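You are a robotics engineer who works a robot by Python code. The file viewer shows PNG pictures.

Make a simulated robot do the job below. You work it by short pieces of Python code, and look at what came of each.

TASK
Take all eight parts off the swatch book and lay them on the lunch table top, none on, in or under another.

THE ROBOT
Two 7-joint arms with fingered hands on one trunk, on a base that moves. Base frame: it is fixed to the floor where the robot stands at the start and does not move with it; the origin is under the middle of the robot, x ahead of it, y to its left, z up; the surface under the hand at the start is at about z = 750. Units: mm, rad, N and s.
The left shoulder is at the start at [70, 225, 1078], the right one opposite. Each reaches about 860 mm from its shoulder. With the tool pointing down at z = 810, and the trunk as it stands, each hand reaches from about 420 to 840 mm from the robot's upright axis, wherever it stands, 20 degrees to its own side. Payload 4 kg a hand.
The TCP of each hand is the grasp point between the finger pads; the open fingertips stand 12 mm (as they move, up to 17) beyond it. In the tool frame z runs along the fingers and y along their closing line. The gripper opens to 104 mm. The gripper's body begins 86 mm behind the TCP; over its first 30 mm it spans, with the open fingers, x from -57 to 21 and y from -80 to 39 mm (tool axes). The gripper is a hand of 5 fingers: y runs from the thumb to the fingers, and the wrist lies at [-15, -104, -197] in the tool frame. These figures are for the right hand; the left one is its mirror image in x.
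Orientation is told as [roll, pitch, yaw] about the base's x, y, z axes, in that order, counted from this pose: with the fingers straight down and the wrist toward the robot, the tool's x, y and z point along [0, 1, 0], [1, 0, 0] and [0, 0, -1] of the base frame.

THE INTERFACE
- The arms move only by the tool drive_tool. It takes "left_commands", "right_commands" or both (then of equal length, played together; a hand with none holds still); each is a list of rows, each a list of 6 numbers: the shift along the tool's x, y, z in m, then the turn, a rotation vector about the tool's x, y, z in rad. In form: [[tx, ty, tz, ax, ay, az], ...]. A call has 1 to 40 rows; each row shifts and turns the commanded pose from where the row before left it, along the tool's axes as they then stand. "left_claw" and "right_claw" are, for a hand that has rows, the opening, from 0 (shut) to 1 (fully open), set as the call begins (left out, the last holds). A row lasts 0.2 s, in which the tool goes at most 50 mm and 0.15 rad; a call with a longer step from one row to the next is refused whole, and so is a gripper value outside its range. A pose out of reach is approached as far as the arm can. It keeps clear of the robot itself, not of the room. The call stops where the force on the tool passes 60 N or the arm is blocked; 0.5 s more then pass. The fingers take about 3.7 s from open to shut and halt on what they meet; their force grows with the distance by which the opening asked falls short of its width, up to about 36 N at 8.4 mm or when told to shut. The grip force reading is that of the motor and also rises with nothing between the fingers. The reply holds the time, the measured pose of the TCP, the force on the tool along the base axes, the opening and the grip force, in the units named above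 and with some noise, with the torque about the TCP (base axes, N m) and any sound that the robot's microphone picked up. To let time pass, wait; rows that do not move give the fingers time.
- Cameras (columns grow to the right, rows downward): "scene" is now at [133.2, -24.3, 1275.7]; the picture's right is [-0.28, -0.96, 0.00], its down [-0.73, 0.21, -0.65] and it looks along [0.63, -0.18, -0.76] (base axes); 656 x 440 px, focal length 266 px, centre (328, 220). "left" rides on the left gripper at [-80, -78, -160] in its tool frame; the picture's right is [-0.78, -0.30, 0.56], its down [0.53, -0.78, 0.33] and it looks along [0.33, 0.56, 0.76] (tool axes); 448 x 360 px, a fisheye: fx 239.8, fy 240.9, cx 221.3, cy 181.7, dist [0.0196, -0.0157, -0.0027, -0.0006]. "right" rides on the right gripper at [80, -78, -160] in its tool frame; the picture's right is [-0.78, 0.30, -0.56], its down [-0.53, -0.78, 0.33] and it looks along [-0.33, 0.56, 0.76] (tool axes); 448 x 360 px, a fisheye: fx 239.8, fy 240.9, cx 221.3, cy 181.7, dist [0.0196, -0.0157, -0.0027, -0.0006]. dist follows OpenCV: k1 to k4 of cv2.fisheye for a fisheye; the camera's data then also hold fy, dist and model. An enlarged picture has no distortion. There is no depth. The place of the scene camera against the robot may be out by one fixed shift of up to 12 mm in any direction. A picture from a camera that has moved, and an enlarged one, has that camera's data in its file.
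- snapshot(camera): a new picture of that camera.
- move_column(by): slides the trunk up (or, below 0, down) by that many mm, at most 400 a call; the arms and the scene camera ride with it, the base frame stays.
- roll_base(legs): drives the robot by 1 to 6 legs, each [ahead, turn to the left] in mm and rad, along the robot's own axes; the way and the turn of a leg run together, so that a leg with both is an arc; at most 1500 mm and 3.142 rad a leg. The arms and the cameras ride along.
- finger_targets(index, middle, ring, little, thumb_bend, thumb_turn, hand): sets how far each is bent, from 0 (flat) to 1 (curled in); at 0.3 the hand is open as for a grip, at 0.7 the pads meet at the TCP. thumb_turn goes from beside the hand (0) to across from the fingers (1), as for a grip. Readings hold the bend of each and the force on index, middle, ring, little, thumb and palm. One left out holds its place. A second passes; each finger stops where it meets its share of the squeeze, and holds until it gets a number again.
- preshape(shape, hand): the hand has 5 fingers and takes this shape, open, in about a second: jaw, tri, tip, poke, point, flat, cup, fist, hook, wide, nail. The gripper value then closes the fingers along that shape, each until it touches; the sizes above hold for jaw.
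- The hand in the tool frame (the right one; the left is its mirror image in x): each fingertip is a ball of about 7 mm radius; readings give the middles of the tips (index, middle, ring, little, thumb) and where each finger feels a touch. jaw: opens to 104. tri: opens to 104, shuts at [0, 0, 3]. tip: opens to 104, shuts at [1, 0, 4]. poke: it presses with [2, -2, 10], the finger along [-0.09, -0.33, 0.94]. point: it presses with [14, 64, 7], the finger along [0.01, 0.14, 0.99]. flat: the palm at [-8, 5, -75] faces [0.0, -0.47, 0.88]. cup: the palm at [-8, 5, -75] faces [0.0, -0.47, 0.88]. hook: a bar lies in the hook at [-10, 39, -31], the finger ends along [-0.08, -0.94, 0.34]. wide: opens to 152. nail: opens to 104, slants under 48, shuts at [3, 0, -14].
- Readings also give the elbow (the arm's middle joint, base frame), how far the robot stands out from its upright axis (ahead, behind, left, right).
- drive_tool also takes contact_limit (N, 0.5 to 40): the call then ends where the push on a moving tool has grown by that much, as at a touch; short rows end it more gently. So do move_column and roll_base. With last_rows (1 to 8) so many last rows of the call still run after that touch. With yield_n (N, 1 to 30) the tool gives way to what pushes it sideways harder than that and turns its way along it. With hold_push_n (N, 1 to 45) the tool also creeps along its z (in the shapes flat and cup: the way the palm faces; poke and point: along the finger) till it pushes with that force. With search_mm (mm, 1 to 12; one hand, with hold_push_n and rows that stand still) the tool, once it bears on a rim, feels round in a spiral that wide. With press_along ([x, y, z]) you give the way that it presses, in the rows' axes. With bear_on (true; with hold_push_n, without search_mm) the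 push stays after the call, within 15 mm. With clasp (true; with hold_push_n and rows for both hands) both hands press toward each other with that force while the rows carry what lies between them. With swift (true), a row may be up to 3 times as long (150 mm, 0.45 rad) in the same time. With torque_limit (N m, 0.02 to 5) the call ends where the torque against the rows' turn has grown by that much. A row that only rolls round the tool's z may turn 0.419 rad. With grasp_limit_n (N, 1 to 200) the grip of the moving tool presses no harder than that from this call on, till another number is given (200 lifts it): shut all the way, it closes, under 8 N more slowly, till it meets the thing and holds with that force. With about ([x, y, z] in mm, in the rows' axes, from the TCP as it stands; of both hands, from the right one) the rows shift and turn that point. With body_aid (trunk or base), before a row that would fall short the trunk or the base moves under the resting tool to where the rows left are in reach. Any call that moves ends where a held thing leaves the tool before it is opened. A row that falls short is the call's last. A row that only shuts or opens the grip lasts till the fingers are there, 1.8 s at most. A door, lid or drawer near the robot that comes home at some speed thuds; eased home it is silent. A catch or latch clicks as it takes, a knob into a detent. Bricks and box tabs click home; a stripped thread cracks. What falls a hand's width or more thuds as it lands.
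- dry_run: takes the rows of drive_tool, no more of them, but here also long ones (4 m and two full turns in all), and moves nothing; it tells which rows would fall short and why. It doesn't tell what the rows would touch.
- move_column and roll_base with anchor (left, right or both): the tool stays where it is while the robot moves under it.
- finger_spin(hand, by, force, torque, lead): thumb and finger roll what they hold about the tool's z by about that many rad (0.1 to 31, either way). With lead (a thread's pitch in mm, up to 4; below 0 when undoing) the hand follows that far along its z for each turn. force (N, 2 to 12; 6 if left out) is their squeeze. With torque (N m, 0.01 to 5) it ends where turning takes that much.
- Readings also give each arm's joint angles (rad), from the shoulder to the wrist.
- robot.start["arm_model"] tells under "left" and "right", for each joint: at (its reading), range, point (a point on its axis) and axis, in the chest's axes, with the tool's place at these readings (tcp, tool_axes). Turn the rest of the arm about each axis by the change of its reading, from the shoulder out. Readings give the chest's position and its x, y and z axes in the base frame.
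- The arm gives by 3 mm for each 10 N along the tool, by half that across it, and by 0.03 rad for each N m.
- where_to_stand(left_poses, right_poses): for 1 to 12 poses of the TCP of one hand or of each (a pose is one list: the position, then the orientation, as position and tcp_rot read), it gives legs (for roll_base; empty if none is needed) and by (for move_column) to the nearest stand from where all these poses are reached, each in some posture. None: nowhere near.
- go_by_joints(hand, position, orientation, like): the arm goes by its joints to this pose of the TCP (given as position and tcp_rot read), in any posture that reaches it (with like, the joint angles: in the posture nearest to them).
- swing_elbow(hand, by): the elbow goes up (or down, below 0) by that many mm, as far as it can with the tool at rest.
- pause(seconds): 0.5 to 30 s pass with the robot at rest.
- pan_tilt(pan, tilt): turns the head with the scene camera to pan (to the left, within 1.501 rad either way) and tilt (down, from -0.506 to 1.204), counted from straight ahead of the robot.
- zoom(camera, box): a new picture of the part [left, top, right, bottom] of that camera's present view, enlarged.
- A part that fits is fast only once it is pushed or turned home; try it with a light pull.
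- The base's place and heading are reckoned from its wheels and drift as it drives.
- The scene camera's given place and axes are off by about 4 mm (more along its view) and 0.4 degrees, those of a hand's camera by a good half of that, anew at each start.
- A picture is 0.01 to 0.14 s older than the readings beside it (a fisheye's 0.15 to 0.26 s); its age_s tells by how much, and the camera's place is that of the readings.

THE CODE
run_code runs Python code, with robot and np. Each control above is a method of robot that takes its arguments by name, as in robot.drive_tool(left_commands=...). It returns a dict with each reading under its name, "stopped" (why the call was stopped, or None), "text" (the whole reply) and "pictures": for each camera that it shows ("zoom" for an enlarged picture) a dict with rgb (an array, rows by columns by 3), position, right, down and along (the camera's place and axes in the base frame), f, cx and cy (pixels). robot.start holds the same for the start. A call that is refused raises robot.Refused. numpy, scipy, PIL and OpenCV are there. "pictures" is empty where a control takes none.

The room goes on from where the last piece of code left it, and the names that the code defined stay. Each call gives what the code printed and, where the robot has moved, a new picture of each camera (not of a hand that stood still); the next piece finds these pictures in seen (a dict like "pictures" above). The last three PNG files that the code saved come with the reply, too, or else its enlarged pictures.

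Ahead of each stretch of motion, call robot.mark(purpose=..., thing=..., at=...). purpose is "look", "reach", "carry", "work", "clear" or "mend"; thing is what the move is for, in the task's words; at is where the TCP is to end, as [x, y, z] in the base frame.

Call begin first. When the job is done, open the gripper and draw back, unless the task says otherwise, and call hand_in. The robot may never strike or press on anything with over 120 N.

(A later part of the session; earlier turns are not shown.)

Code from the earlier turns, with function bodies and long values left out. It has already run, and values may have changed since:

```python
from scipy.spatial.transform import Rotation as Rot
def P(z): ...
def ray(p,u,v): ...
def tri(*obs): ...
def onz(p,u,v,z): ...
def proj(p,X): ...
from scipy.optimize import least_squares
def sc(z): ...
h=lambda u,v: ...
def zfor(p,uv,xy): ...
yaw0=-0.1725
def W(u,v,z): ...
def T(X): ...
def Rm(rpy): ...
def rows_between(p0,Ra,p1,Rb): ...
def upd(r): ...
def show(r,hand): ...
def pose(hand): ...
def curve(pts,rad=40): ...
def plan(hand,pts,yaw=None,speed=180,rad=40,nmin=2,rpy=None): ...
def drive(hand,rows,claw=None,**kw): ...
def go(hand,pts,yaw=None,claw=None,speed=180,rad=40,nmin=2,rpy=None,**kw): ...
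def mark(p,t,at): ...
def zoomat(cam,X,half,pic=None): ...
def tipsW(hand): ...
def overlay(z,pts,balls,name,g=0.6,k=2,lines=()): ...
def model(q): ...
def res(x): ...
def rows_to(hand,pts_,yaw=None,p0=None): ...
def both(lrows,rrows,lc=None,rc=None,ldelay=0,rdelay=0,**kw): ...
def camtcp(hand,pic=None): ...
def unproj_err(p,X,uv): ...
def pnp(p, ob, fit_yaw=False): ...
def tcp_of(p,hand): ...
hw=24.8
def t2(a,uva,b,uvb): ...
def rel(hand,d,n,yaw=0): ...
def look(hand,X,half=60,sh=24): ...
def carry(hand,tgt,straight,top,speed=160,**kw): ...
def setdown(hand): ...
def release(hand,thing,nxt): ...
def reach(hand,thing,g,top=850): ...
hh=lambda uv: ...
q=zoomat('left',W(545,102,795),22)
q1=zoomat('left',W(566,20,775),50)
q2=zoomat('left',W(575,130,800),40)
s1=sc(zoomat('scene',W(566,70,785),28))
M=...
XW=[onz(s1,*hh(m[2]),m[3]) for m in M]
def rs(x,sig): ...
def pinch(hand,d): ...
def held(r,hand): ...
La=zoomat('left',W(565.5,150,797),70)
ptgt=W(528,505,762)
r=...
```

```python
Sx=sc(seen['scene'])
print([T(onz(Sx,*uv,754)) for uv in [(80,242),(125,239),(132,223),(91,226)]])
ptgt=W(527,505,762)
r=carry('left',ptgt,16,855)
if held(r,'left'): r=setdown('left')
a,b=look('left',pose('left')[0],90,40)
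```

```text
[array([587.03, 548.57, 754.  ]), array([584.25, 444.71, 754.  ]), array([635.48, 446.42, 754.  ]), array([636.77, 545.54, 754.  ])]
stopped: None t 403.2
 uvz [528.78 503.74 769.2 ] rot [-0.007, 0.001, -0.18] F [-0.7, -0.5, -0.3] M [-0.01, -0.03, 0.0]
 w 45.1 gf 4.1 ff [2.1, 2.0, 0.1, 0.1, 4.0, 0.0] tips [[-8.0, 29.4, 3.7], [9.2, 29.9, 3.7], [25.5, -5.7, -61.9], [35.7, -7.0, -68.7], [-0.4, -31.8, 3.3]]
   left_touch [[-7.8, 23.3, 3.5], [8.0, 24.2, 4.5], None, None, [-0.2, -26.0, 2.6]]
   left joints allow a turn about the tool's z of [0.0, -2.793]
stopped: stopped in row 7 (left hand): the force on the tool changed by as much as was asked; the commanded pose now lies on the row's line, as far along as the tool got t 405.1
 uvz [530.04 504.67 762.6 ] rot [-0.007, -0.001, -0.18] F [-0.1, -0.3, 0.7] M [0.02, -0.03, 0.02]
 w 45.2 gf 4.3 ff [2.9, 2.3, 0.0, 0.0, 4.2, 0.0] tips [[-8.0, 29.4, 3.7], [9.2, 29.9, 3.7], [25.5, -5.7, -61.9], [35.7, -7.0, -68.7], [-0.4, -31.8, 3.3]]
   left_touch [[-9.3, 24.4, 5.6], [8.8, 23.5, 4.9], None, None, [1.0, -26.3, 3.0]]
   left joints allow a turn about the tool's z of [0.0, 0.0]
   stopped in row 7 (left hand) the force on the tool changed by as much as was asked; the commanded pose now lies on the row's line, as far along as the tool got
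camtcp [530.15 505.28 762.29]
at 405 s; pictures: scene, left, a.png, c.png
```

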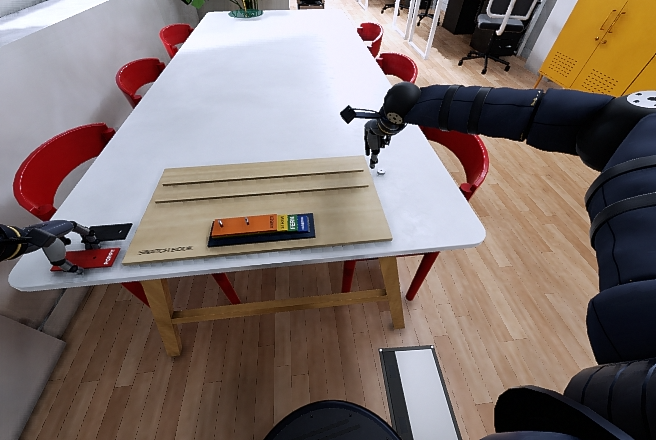

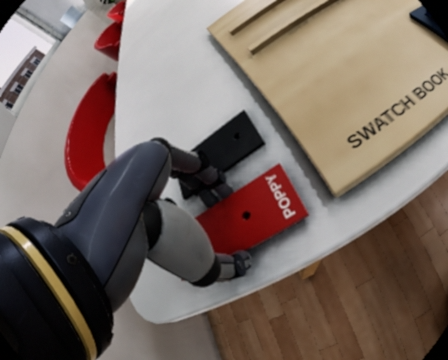

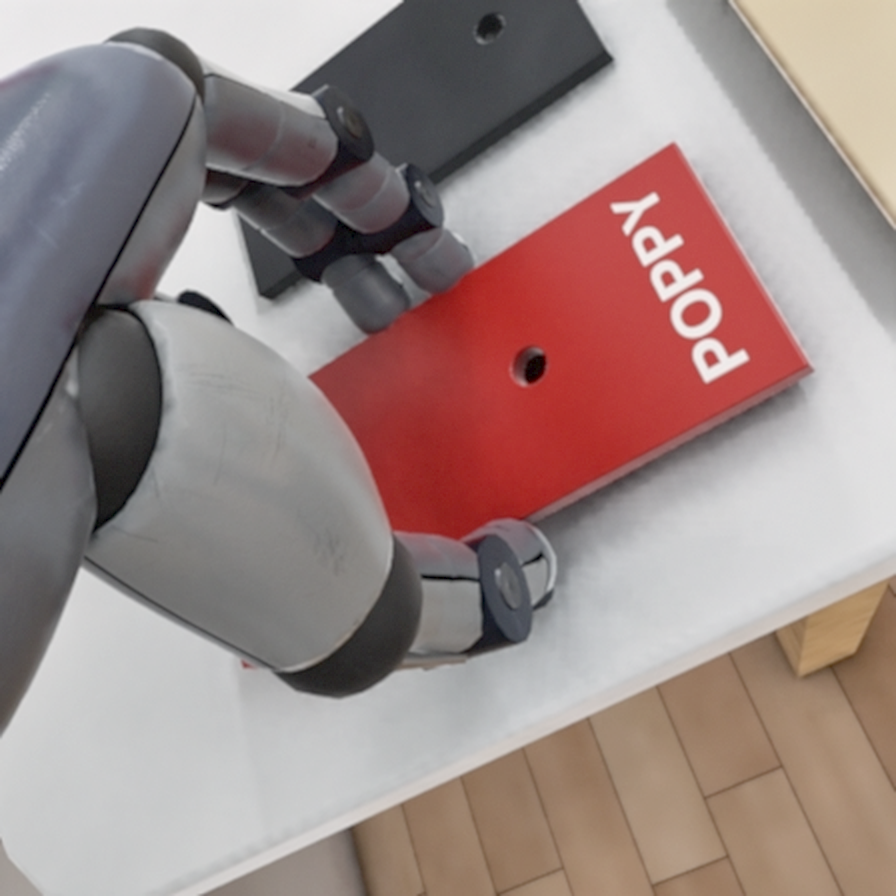

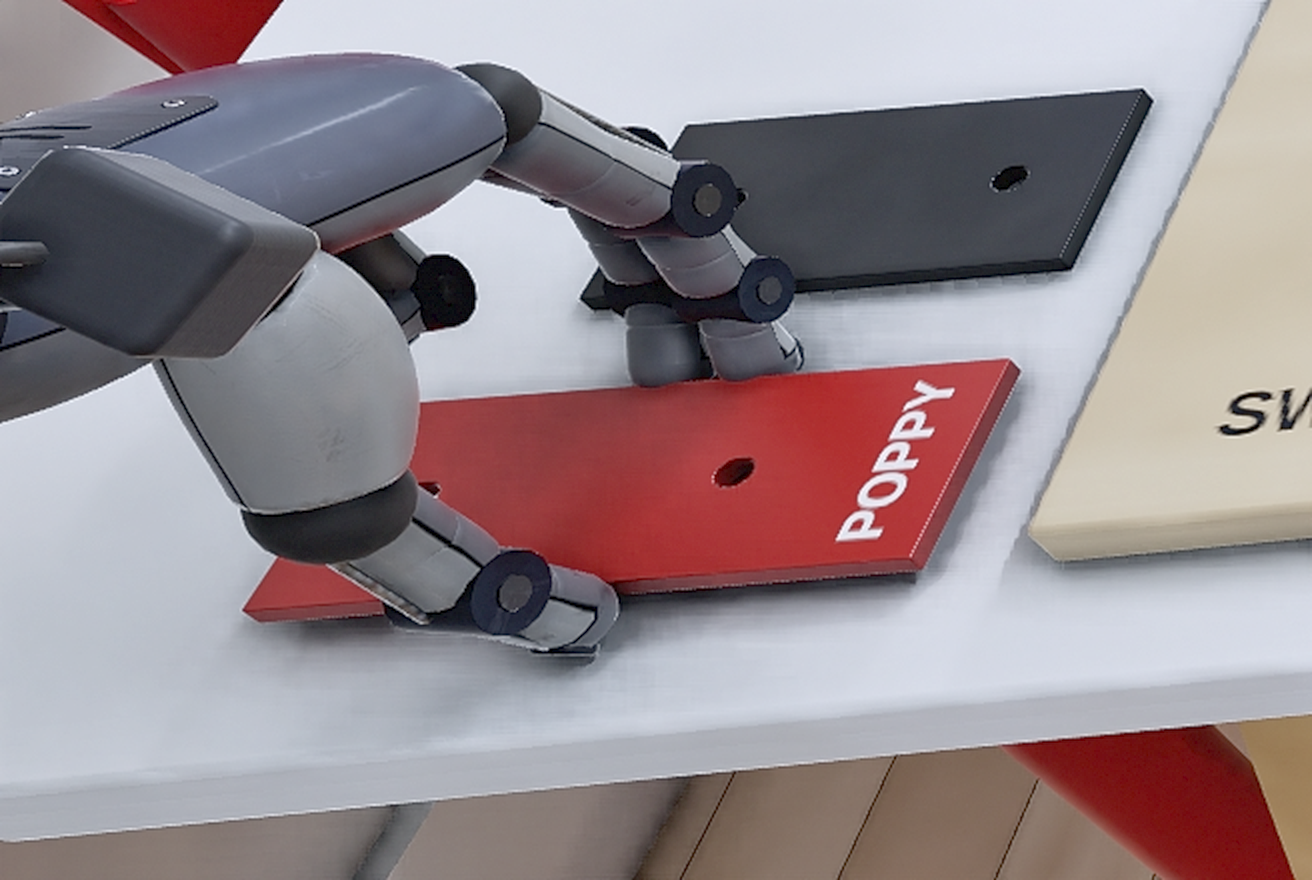

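```python
lrest=W(530,480,900)
r=release('left','red swatch POPPY',lrest)
g=W(565.8,147.5,793.1)
mark('reach','orange swatch AMBER',g)
r=upd(robot.preshape(shape='tri',hand='right'))
p,R=pose('left')
lrows=plan('left',[p+[0,0,70],lrest],yaw=0.0,rad=[(45,45)])
rrows=plan('right',[np.array([g[0],g[1],850]),g],yaw=yaw0,rad=[(80,35)])+[[0.]*6]
print(robot.dry_run(left_commands=lrows)['text'][:40],robot.dry_run(right_commands=rrows)['text'][:40])
r=both(lrows,rrows,rc=63/104)
a,b=look('right',W(565.5,175,795),75,26)
```

```text
stopped: None t 406.6
 uvz [530.02 504.77 762.6 ] rot [-0.007, 0.001, -0.18] F [0.5, 0.0, 0.4] M [-0.01, -0.06, 0.0]
 w 61.9 gf 0.0 ff [0.0, 0.3, 0.1, 0.1, 0.0, 0.0] tips [[-7.4, 37.9, 4.3], [9.1, 39.3, 3.8], [24.4, -5.6, -56.6], [35.5, -8.2, -61.8], [-0.7, -37.7, 3.9]]
   left_mean force [0.02, 0.09, 0.23]
   right_mean force [-0.03, -0.06, -0.03]
   left joints allow a turn about the tool's z of [0.0, 0.0]
every row is in reach
left fingertips at every row is in reach
right fingertips a
stopped: None t 411.7
 uvz [527.53 481.8  901.  ] rot [0.002, -0.002, 0.004] F [0.0, 0.2, -0.5] M [0.03, 0.02, 0.01]
 w 60.9 gf 0.1 ff [0.1, 0.0, 0.1, 0.0, 0.1, 0.0] tips [[-7.4, 37.9, 4.3], [9.4, 36.7, 4.8], [25.2, -7.1, -55.9], [35.5, -8.2, -61.8], [-0.7, -37.7, 3.9]]
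   left joints allow a turn about the tool's z of [1.92, -2.618]
   right joints allow a turn about the tool's z of [1.222, -1.047]
stopped: None t 411.7
 uvz [564.81 148.96 793.4 ] rot [0.003, 0.003, -0.176] F [-0.6, -0.8, 0.4] M [0.0, 0.01, -0.02]
 w 63.1 gf 0.1 ff [0.0, 0.0, 0.1, 0.0, 0.1, 0.0] tips [[9.4, 38.5, 4.4], [-8.7, 39.3, 4.0], [-24.7, -6.2, -55.3], [-37.1, -7.3, -61.7], [-0.2, -39.4, 2.3]]
   left joints allow a turn about the tool's z of [1.92, -2.618]
   right joints allow a turn about the tool's z of [1.222, -1.047]
camtcp [567.08 148.36 794.16]
at 412 s; pictures: scene, right, left, a.png, c.png
```

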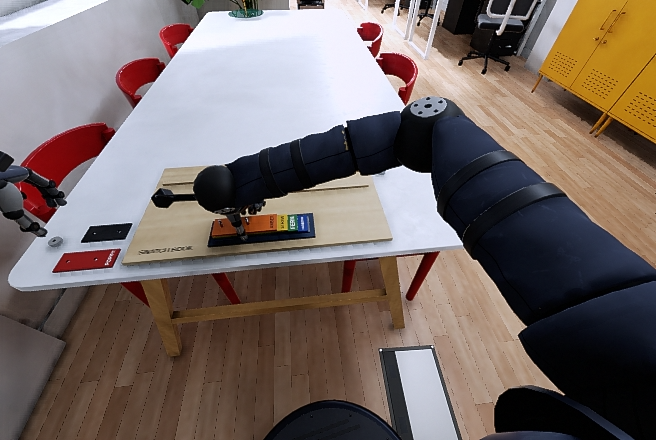

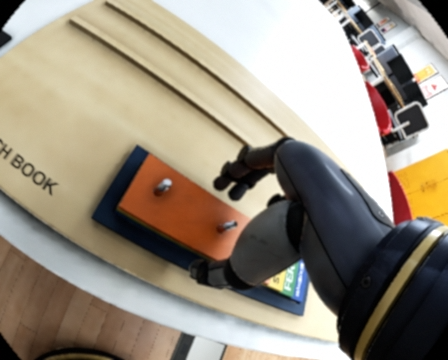

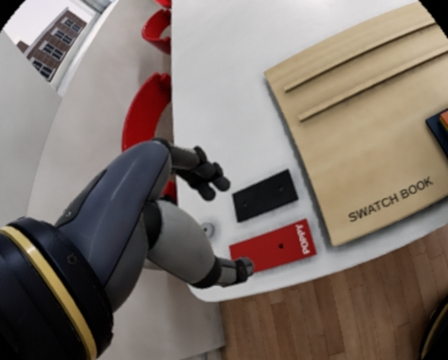

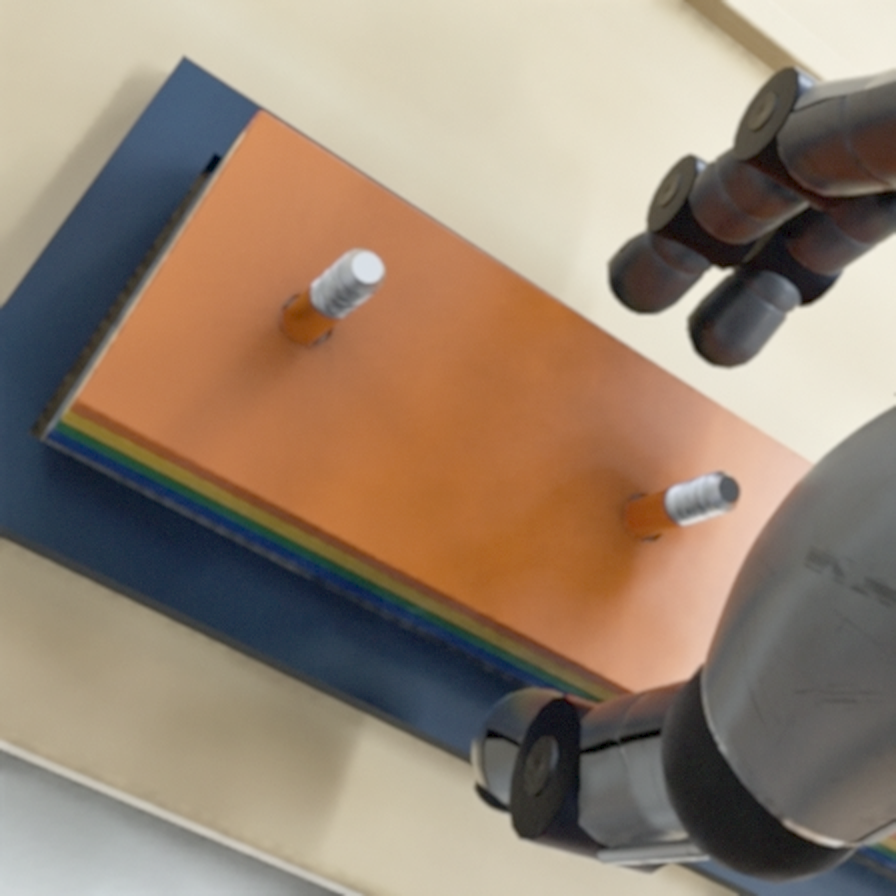

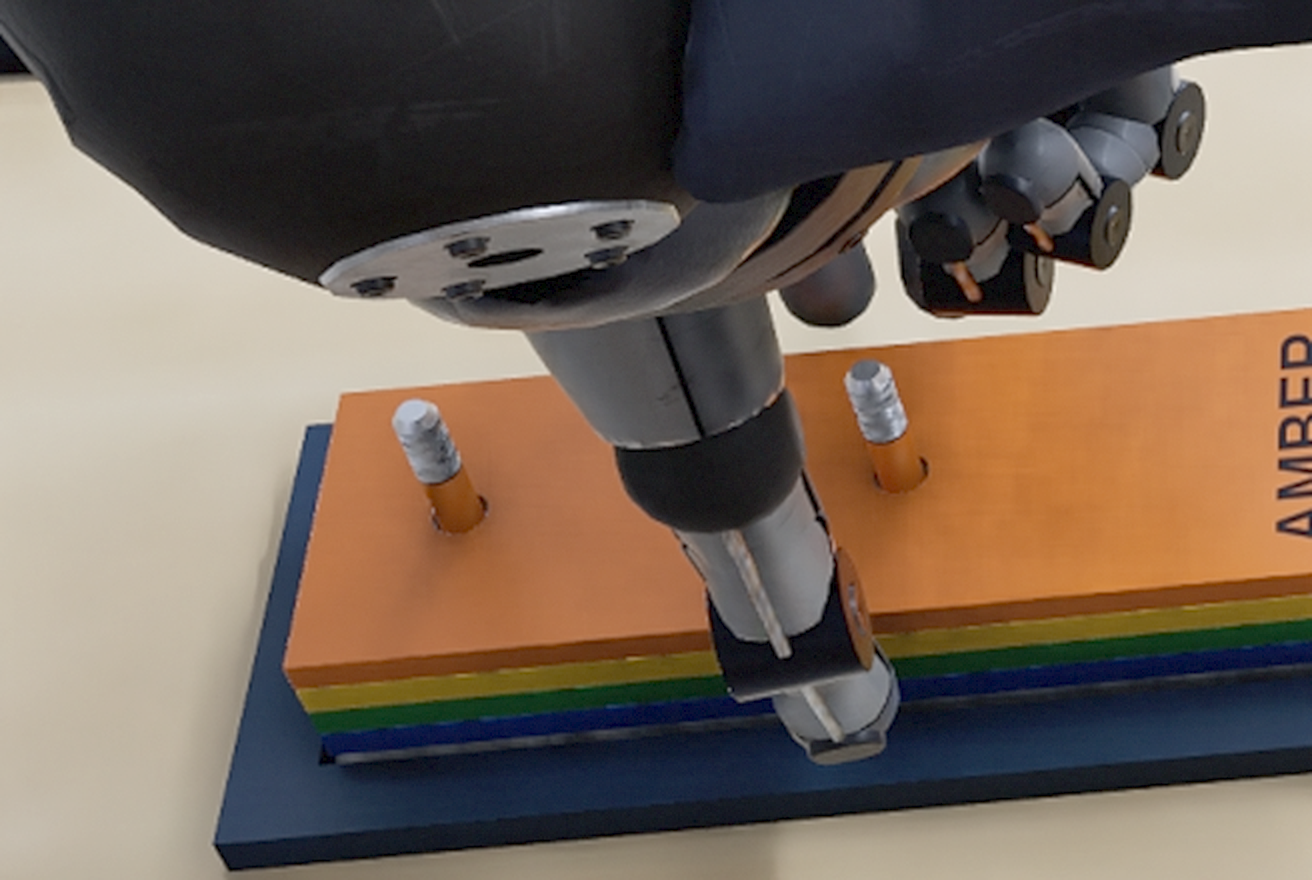

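```python
def chk(p,hp,pl,pr,cf,cn):
    x,f=pnp(p,[((0,30,hp),pl),((0,-30,hp),pr),((hw,49.8,0),cf),((-hw,49.8,0),cn)]);t,e=tcp_of(p,'right');print('rel',t-x[:3],'yaw',(x[3]+yaw0-e[2])*1000,f)
chk(a,22.5,(368,268),(728,489),(261,110),(75,402))
x,f=pnp(La,[((0,-30,17.5),(424,355)),((hw,-73.8,0),(680,76)),((-hw,-73.8,0),(868,382))]);print('poppy',tcp_of(La,'left')[0]-x[:3],f)
```

```text
rel [ -0.05 -24.13   4.22] yaw 10.599871495438256 [-0.8  -0.38  0.68  0.23 -0.23  0.77  0.38 -0.49  0.39]
poppy [ -0.29 -12.41   5.87] [ 0.08  0.53  0.49 -0.48 -0.5  -0.07  0.52]
at 412 s; pictures: none, as the robot has not moved
```

```python
def pinch(hand,d,yaw=0): return drive(hand,rel(hand,d,1,yaw)+[[0]*6]*4,claw=0,grasp_limit_n=4)
r=pinch('right',(0,0,-0.6),0.007);print(camtcp('right'))
Ra=zoomat('right',W(565.5,175,795),75)
atgt=W(762,-344,762)
if held(r,'right'):
    mark('carry','orange swatch AMBER to the lunch table top',atgt)
    r=drive('right',rel('right',(0,0,16),5))
a,b=look('right',W(565.5,145,800),85,30)
overlay(Ra,[],[],'b.png')
```

```text
stopped: None t 413.1
 uvz [565.08 149.21 792.9 ] rot [0.001, 0.003, -0.167] F [-0.4, -0.3, -0.4] M [-0.02, -0.01, -0.03]
 w 46.0 gf 4.4 ff [2.2, 2.2, 0.1, 0.0, 4.2, 0.1] tips [[8.4, 29.1, 4.5], [-9.0, 28.8, 4.3], [-25.0, -7.4, -59.2], [-35.9, -8.1, -64.9], [0.6, -32.3, 2.9]]
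   left_mean force [0.03, 0.08, 0.03]
   right_mean force [-0.02, -0.01, -0.1]
   right_touch [[9.6, 24.5, 4.1], [-9.3, 23.5, 4.4], None, None, [0.2, -26.4, 2.5]]
   right joints allow a turn about the tool's z of [1.222, -1.047]
[565.97 148.54 794.19]
stopped: None t 414.3
 uvz [565.51 148.47 807.9 ] rot [0.001, 0.003, -0.165] F [-0.6, 0.0, 0.0] M [0.0, 0.0, -0.01]
 w 45.8 gf 3.8 ff [1.9, 2.2, 0.0, 0.0, 4.1, 0.0] tips [[7.5, 29.3, 3.5], [-9.0, 28.8, 4.3], [-25.3, -5.9, -61.8], [-37.7, -6.1, -67.2], [0.6, -32.3, 2.9]]
   right_touch [[7.3, 24.0, 4.1], [-8.8, 23.8, 3.4], None, None, [-0.2, -25.8, 2.8]]
   right joints allow a turn about the tool's z of [1.222, -1.047]
camtcp [566.39 148.72 807.9 ]
at 414 s; pictures: scene, right, a.png, c.png, b.png
```

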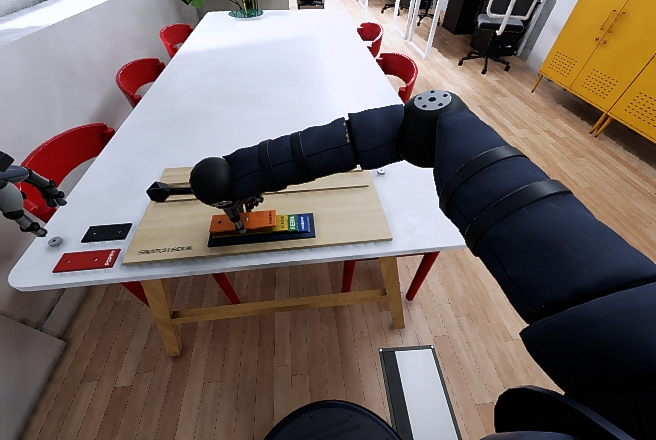

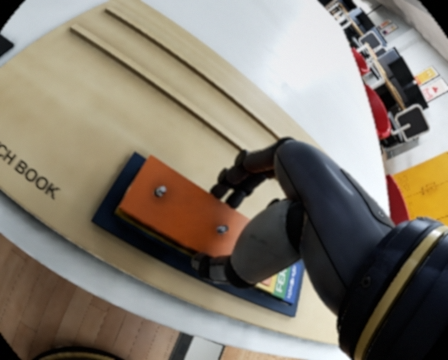

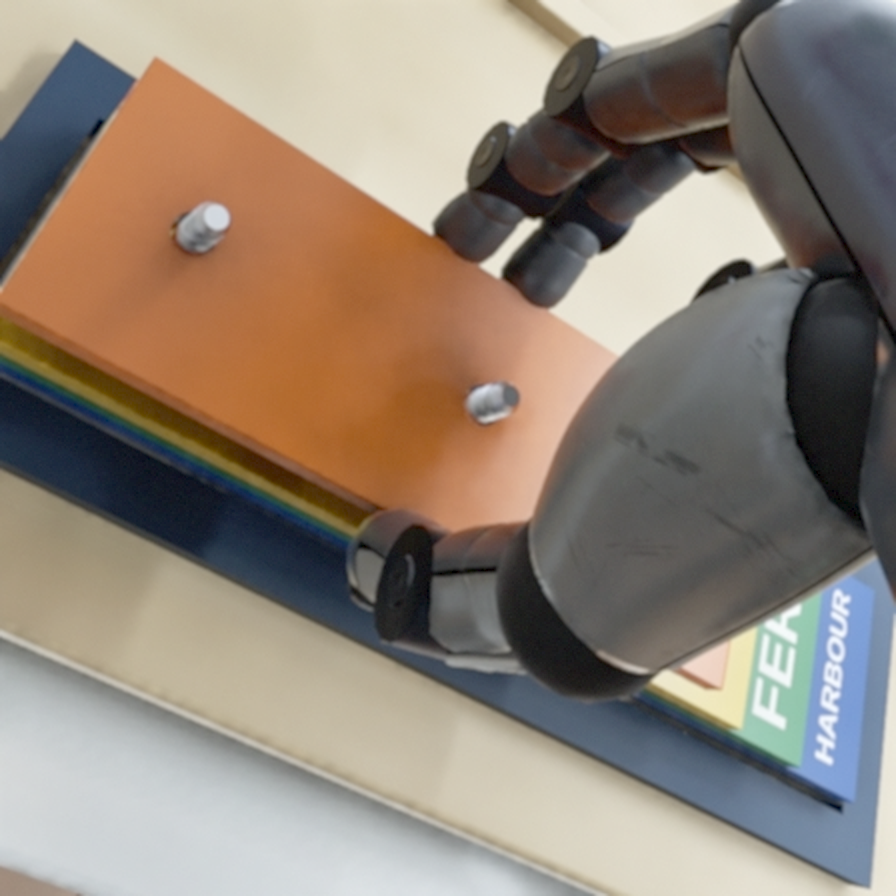

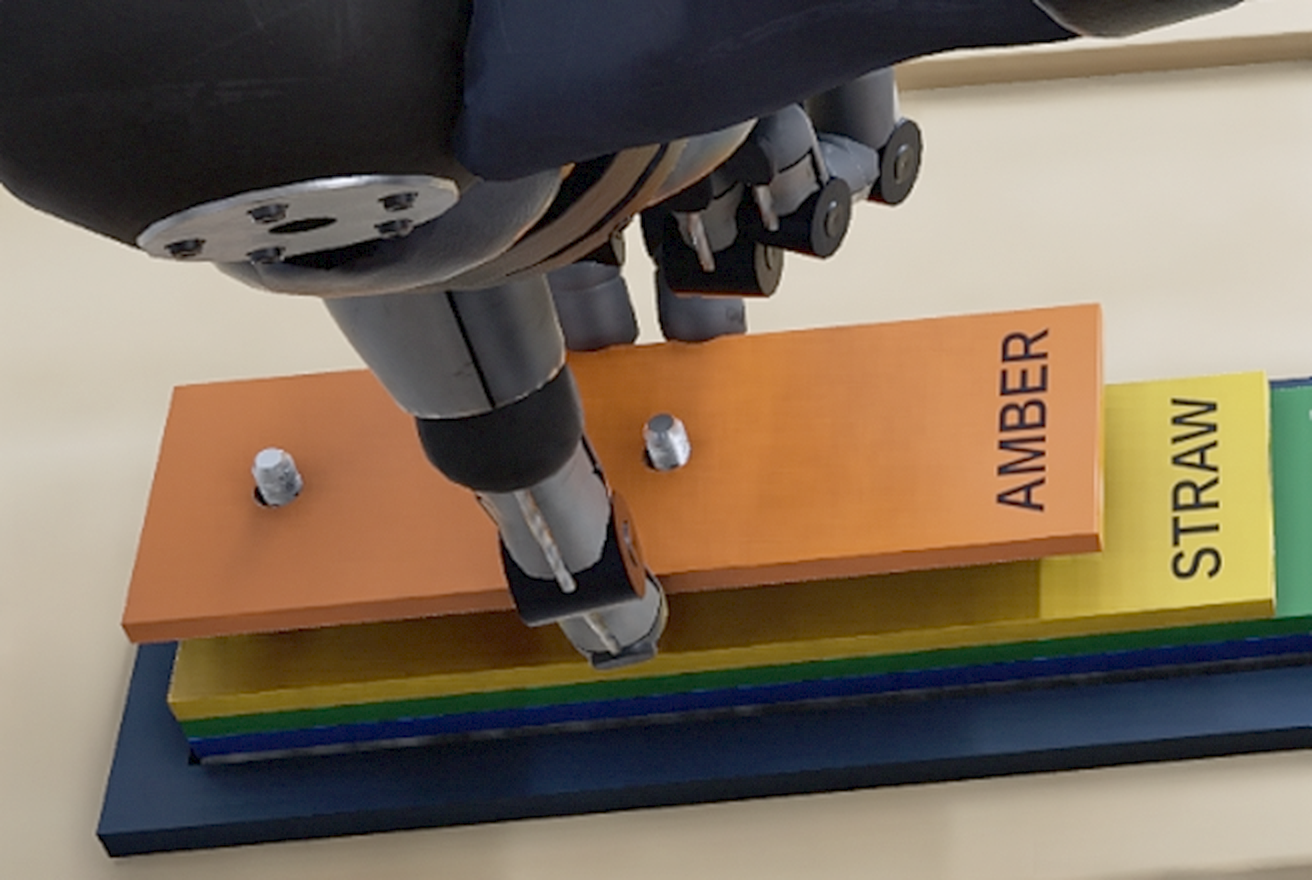

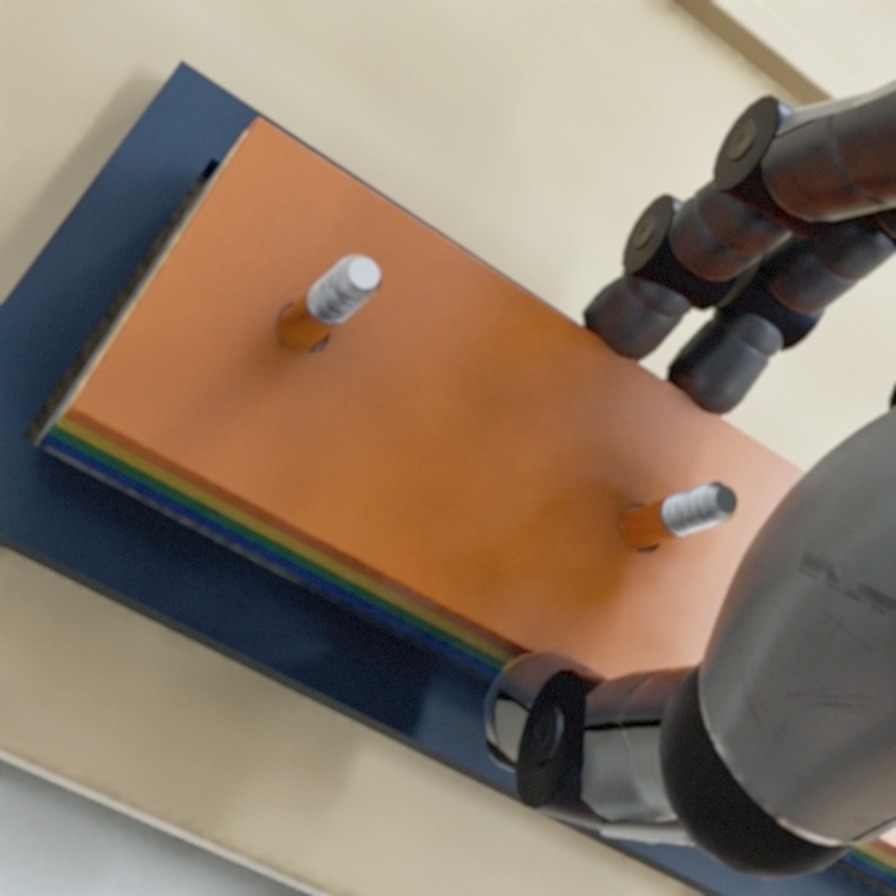

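```python
atgt=W(766,-341,762)
r=carry('right',atgt,18,855)
if held(r,'right'): r=setdown('right')
a,b=look('right',pose('right')[0],110,45)
```

```text
stopped: None t 420.4
 uvz [ 766.38 -342.03  771.9 ] rot [-0.002, -0.004, -0.172] F [0.4, 0.3, -1.4] M [0.03, 0.04, 0.01]
 w 45.3 gf 4.3 ff [1.8, 2.5, 0.0, 0.0, 4.4, 0.0] tips [[7.5, 29.3, 3.5], [-9.0, 28.8, 4.3], [-25.3, -5.9, -61.8], [-37.7, -6.1, -67.2], [0.6, -32.3, 2.9]]
   right_touch [[8.0, 21.9, 4.5], [-8.8, 24.0, 3.9], None, None, [0.2, -27.5, 3.1]]
   right joints allow a turn about the tool's z of [1.396, 0.0]
stopped: stopped in row 10 (right hand): the force on the tool changed by as much as was asked; the commanded pose now lies on the row's line, as far along as the tool got t 422.8
 uvz [ 766.65 -342.39  762.9 ] rot [-0.002, -0.004, -0.172] F [-0.3, -0.9, 0.7] M [0.02, 0.0, -0.02]
 w 44.4 gf 3.6 ff [1.7, 2.0, 0.1, 0.1, 4.7, 0.1] tips [[10.1, 29.5, 4.6], [-9.0, 28.8, 4.3], [-25.3, -5.9, -61.8], [-37.7, -6.1, -67.2], [-0.4, -32.7, 3.5]]
   right_touch [[10.0, 22.8, 3.8], [-9.4, 22.6, 4.0], None, None, [2.0, -28.5, 5.9]]
   right joints allow a turn about the tool's z of [1.396, 0.0]
   stopped in row 10 (right hand) the force on the tool changed by as much as was asked; the commanded pose now lies on the row's line, as far along as the tool got
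camtcp [ 769.1  -342.56  762.29]
at 423 s; pictures: scene, right, a.png, c.png
```

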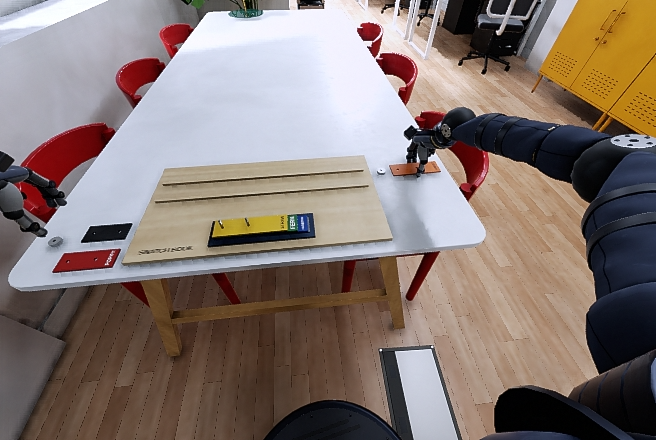

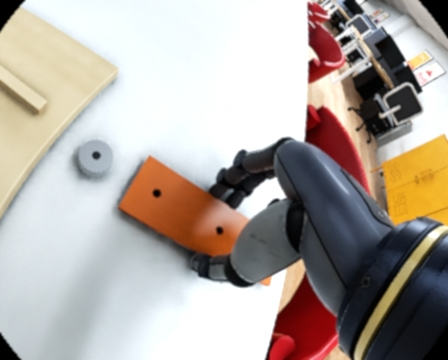

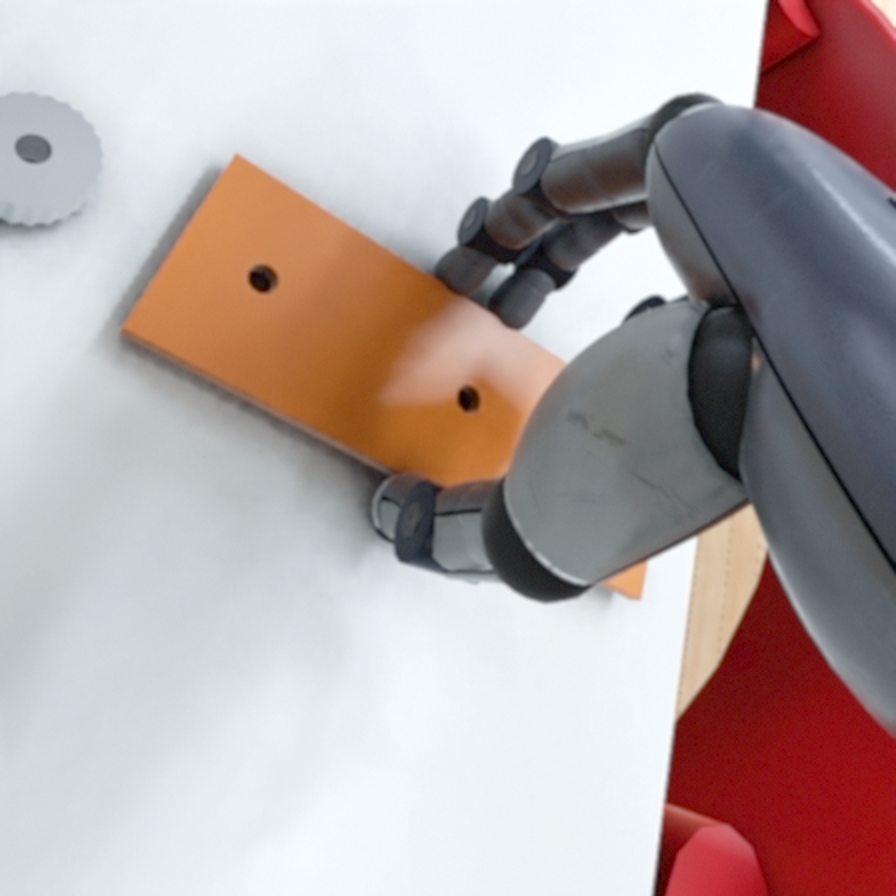

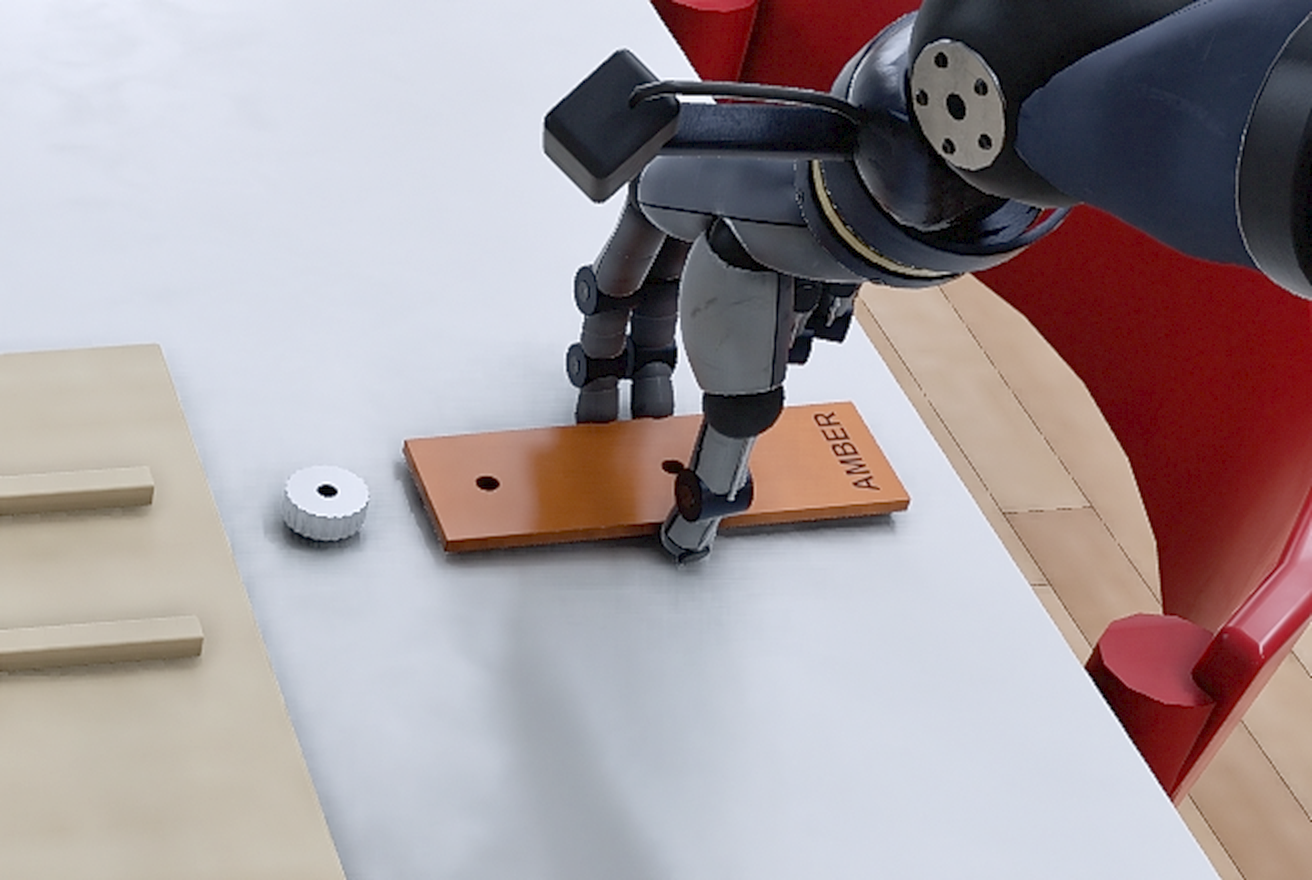

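```python
def reach(hand,thing,g,top=845,yaw=-0.166):
    p,R=pose(hand);mark('reach',thing,g)
    pts_=[np.array([p[0],p[1],top-20]),np.array([g[0],g[1],top]),g];rad=[(top-20-p[2]-22,60),(80,top-g[2]-22)]
    rows=plan(hand,pts_,yaw=yaw,rad=rad)+[[0.]*6]
    d=robot.dry_run(**{hand+'_commands':rows});assert 'every row is in reach' in d['text'],d['text']
    return drive(hand,rows,claw=64/104)
chk(Ra,22.5,(365,273),(724,499),(258,116),(71,408))
r=release('right','orange swatch AMBER',pose('right')[0]+[0,0,60])
r=reach('right','yellow swatch STRAW',W(565.6,136,788.1))
a,b=look('right',W(565.5,172,792),78,28)
```

```text
rel [  0.25 -23.68   4.05] yaw 3.4937033737805767 [-0.92  0.26  0.93 -0.1  -0.04  0.9   0.13 -0.93  0.57]
stopped: None t 424.1
 uvz [ 766.81 -341.55  762.8 ] rot [-0.002, -0.006, -0.172] F [0.7, -0.2, 0.2] M [0.01, -0.02, 0.02]
 w 63.8 gf 3.6 ff [0.0, 0.1, 0.0, 0.0, 0.0, 0.0] tips [[8.9, 36.8, 4.2], [-8.9, 37.4, 4.2], [-25.2, -7.8, -56.9], [-37.2, -7.5, -63.3], [-0.6, -39.3, 4.0]]
   left_mean force [-0.18, -0.19, 0.06]
   right_mean force [0.1, 0.14, 0.49]
   right joints allow a turn about the tool's z of [1.396, 0.0]
stopped: None t 429.8
 uvz [564.54 137.14 789.7 ] rot [0.0, 0.003, -0.165] F [0.2, -0.6, -0.3] M [0.02, 0.01, 0.01]
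 w 65.4 gf 0.1 ff [0.0, 0.1, 0.0, 0.0, 0.1, 0.1] tips [[8.0, 38.9, 3.7], [-8.7, 38.8, 4.2], [-24.8, -7.8, -55.1], [-36.4, -8.5, -61.8], [-0.6, -39.3, 4.0]]
   right joints allow a turn about the tool's z of [1.396, -1.047]
camtcp [567.14 137.09 789.66]
at 430 s; pictures: scene, right, a.png, c.png
```

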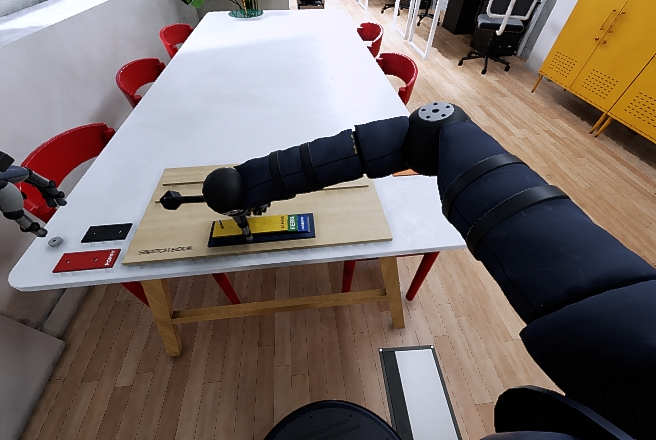

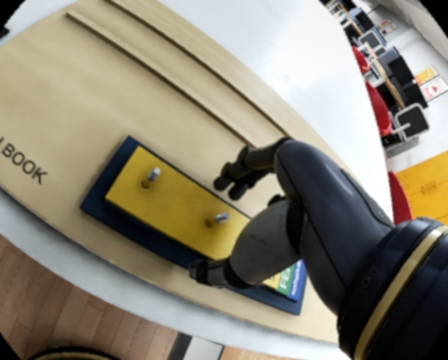

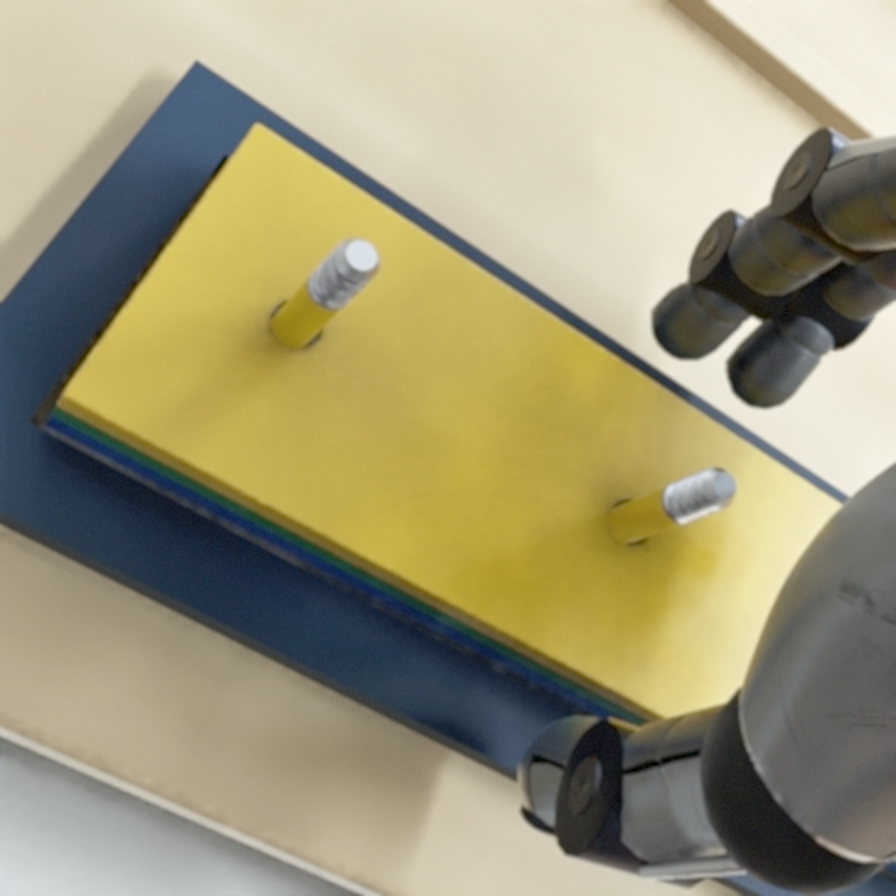

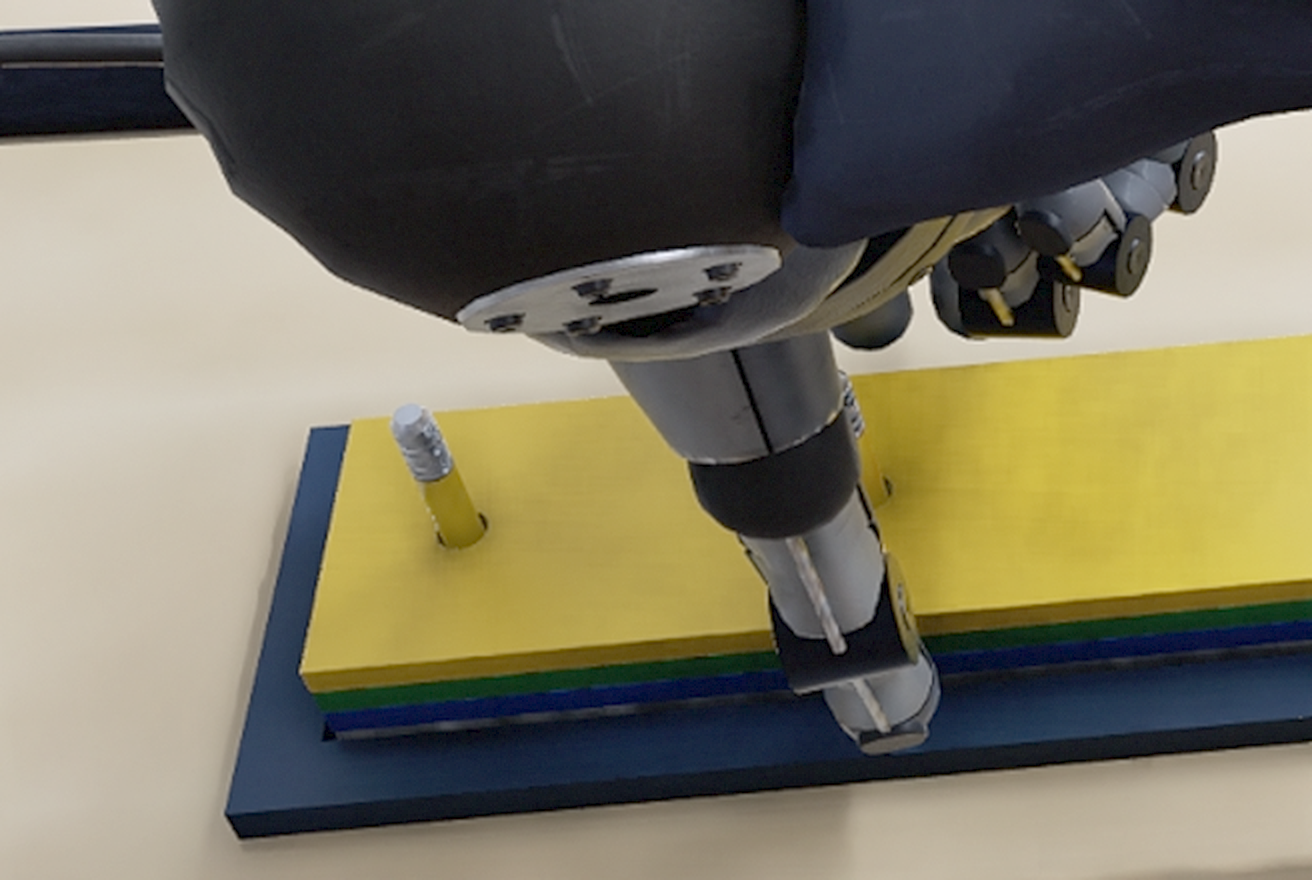

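```python
def chk(p,hp,pl,pr,cf,cn):
    x,f=pnp(p,[((0,30,hp),pl),((0,-30,hp),pr),((hw,49.8,0),cf),((-hw,49.8,0),cn)]);t,e=tcp_of(p,'right');print('rel',t-x[:3],'yaw',(x[3]+yaw0-e[2])*1000,f);return t-x[:3]
e=chk(a,27.5,(363,257),(724,486),(257,122),(63,395))
dz=-(0.5*(e[2]-4.0)+0.5*(789.7-788.3));print(dz)
assert abs(dz)<2.5
r=pinch('right',(0,0,dz));print(camtcp('right'))
Rb=zoomat('right',W(565.5,172,792),78)
stgt=W(688,-317,762)
if held(r,'right'):
    mark('carry','yellow swatch STRAW to the lunch table top',stgt)
    r=drive('right',rel('right',(0,0,21),6))
a,b=look('right',W(565.5,135,800),95,34)
overlay(Rb,[],[],'b.png')
```

```text
rel [  0.18 -35.06   5.12] yaw -2.1278538153954027 [-0.77 -1.15  0.6   0.05  0.22  1.41  0.05 -0.1   0.21]
-1.2599086507863149
stopped: None t 431.4
 uvz [565.02 137.32 788.8 ] rot [-0.002, 0.003, -0.165] F [1.4, -0.6, 0.1] M [0.04, 0.0, -0.04]
 w 45.1 gf 4.1 ff [2.1, 2.5, 0.0, 0.1, 3.0, 0.1] tips [[8.6, 29.6, 3.4], [-8.9, 29.2, 4.2], [-24.8, -7.3, -58.0], [-37.0, -7.5, -65.1], [0.4, -32.5, 2.9]]
   left_mean force [-0.2, 0.15, -0.22]
   right_mean force [0.9, -0.12, 0.04]
   right_touch [[8.9, 23.4, 4.6], [-8.8, 23.2, 4.2], None, None, [-0.1, -27.5, 4.5]]
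   right joints allow a turn about the tool's z of [1.396, -1.047]
[567.6  137.5  788.73]
stopped: None t 433.0
 uvz [564.87 135.26 809.5 ] rot [0.0, 0.003, -0.165] F [0.7, -0.6, -0.2] M [0.0, 0.01, 0.04]
 w 44.5 gf 3.8 ff [2.1, 2.4, 0.0, 0.1, 3.4, 0.0] tips [[8.6, 29.6, 3.4], [-8.8, 27.8, 3.9], [-24.4, -6.7, -61.1], [-36.0, -7.5, -67.9], [0.4, -32.5, 2.9]]
   right_touch [[9.7, 23.3, 4.1], [-8.8, 22.6, 4.1], None, None, [0.2, -27.0, 3.3]]
   right joints allow a turn about the tool's z of [1.396, -1.047]
camtcp [567.95 137.11 809.48]
at 433 s; pictures: scene, right, a.png, c.png, b.png
```

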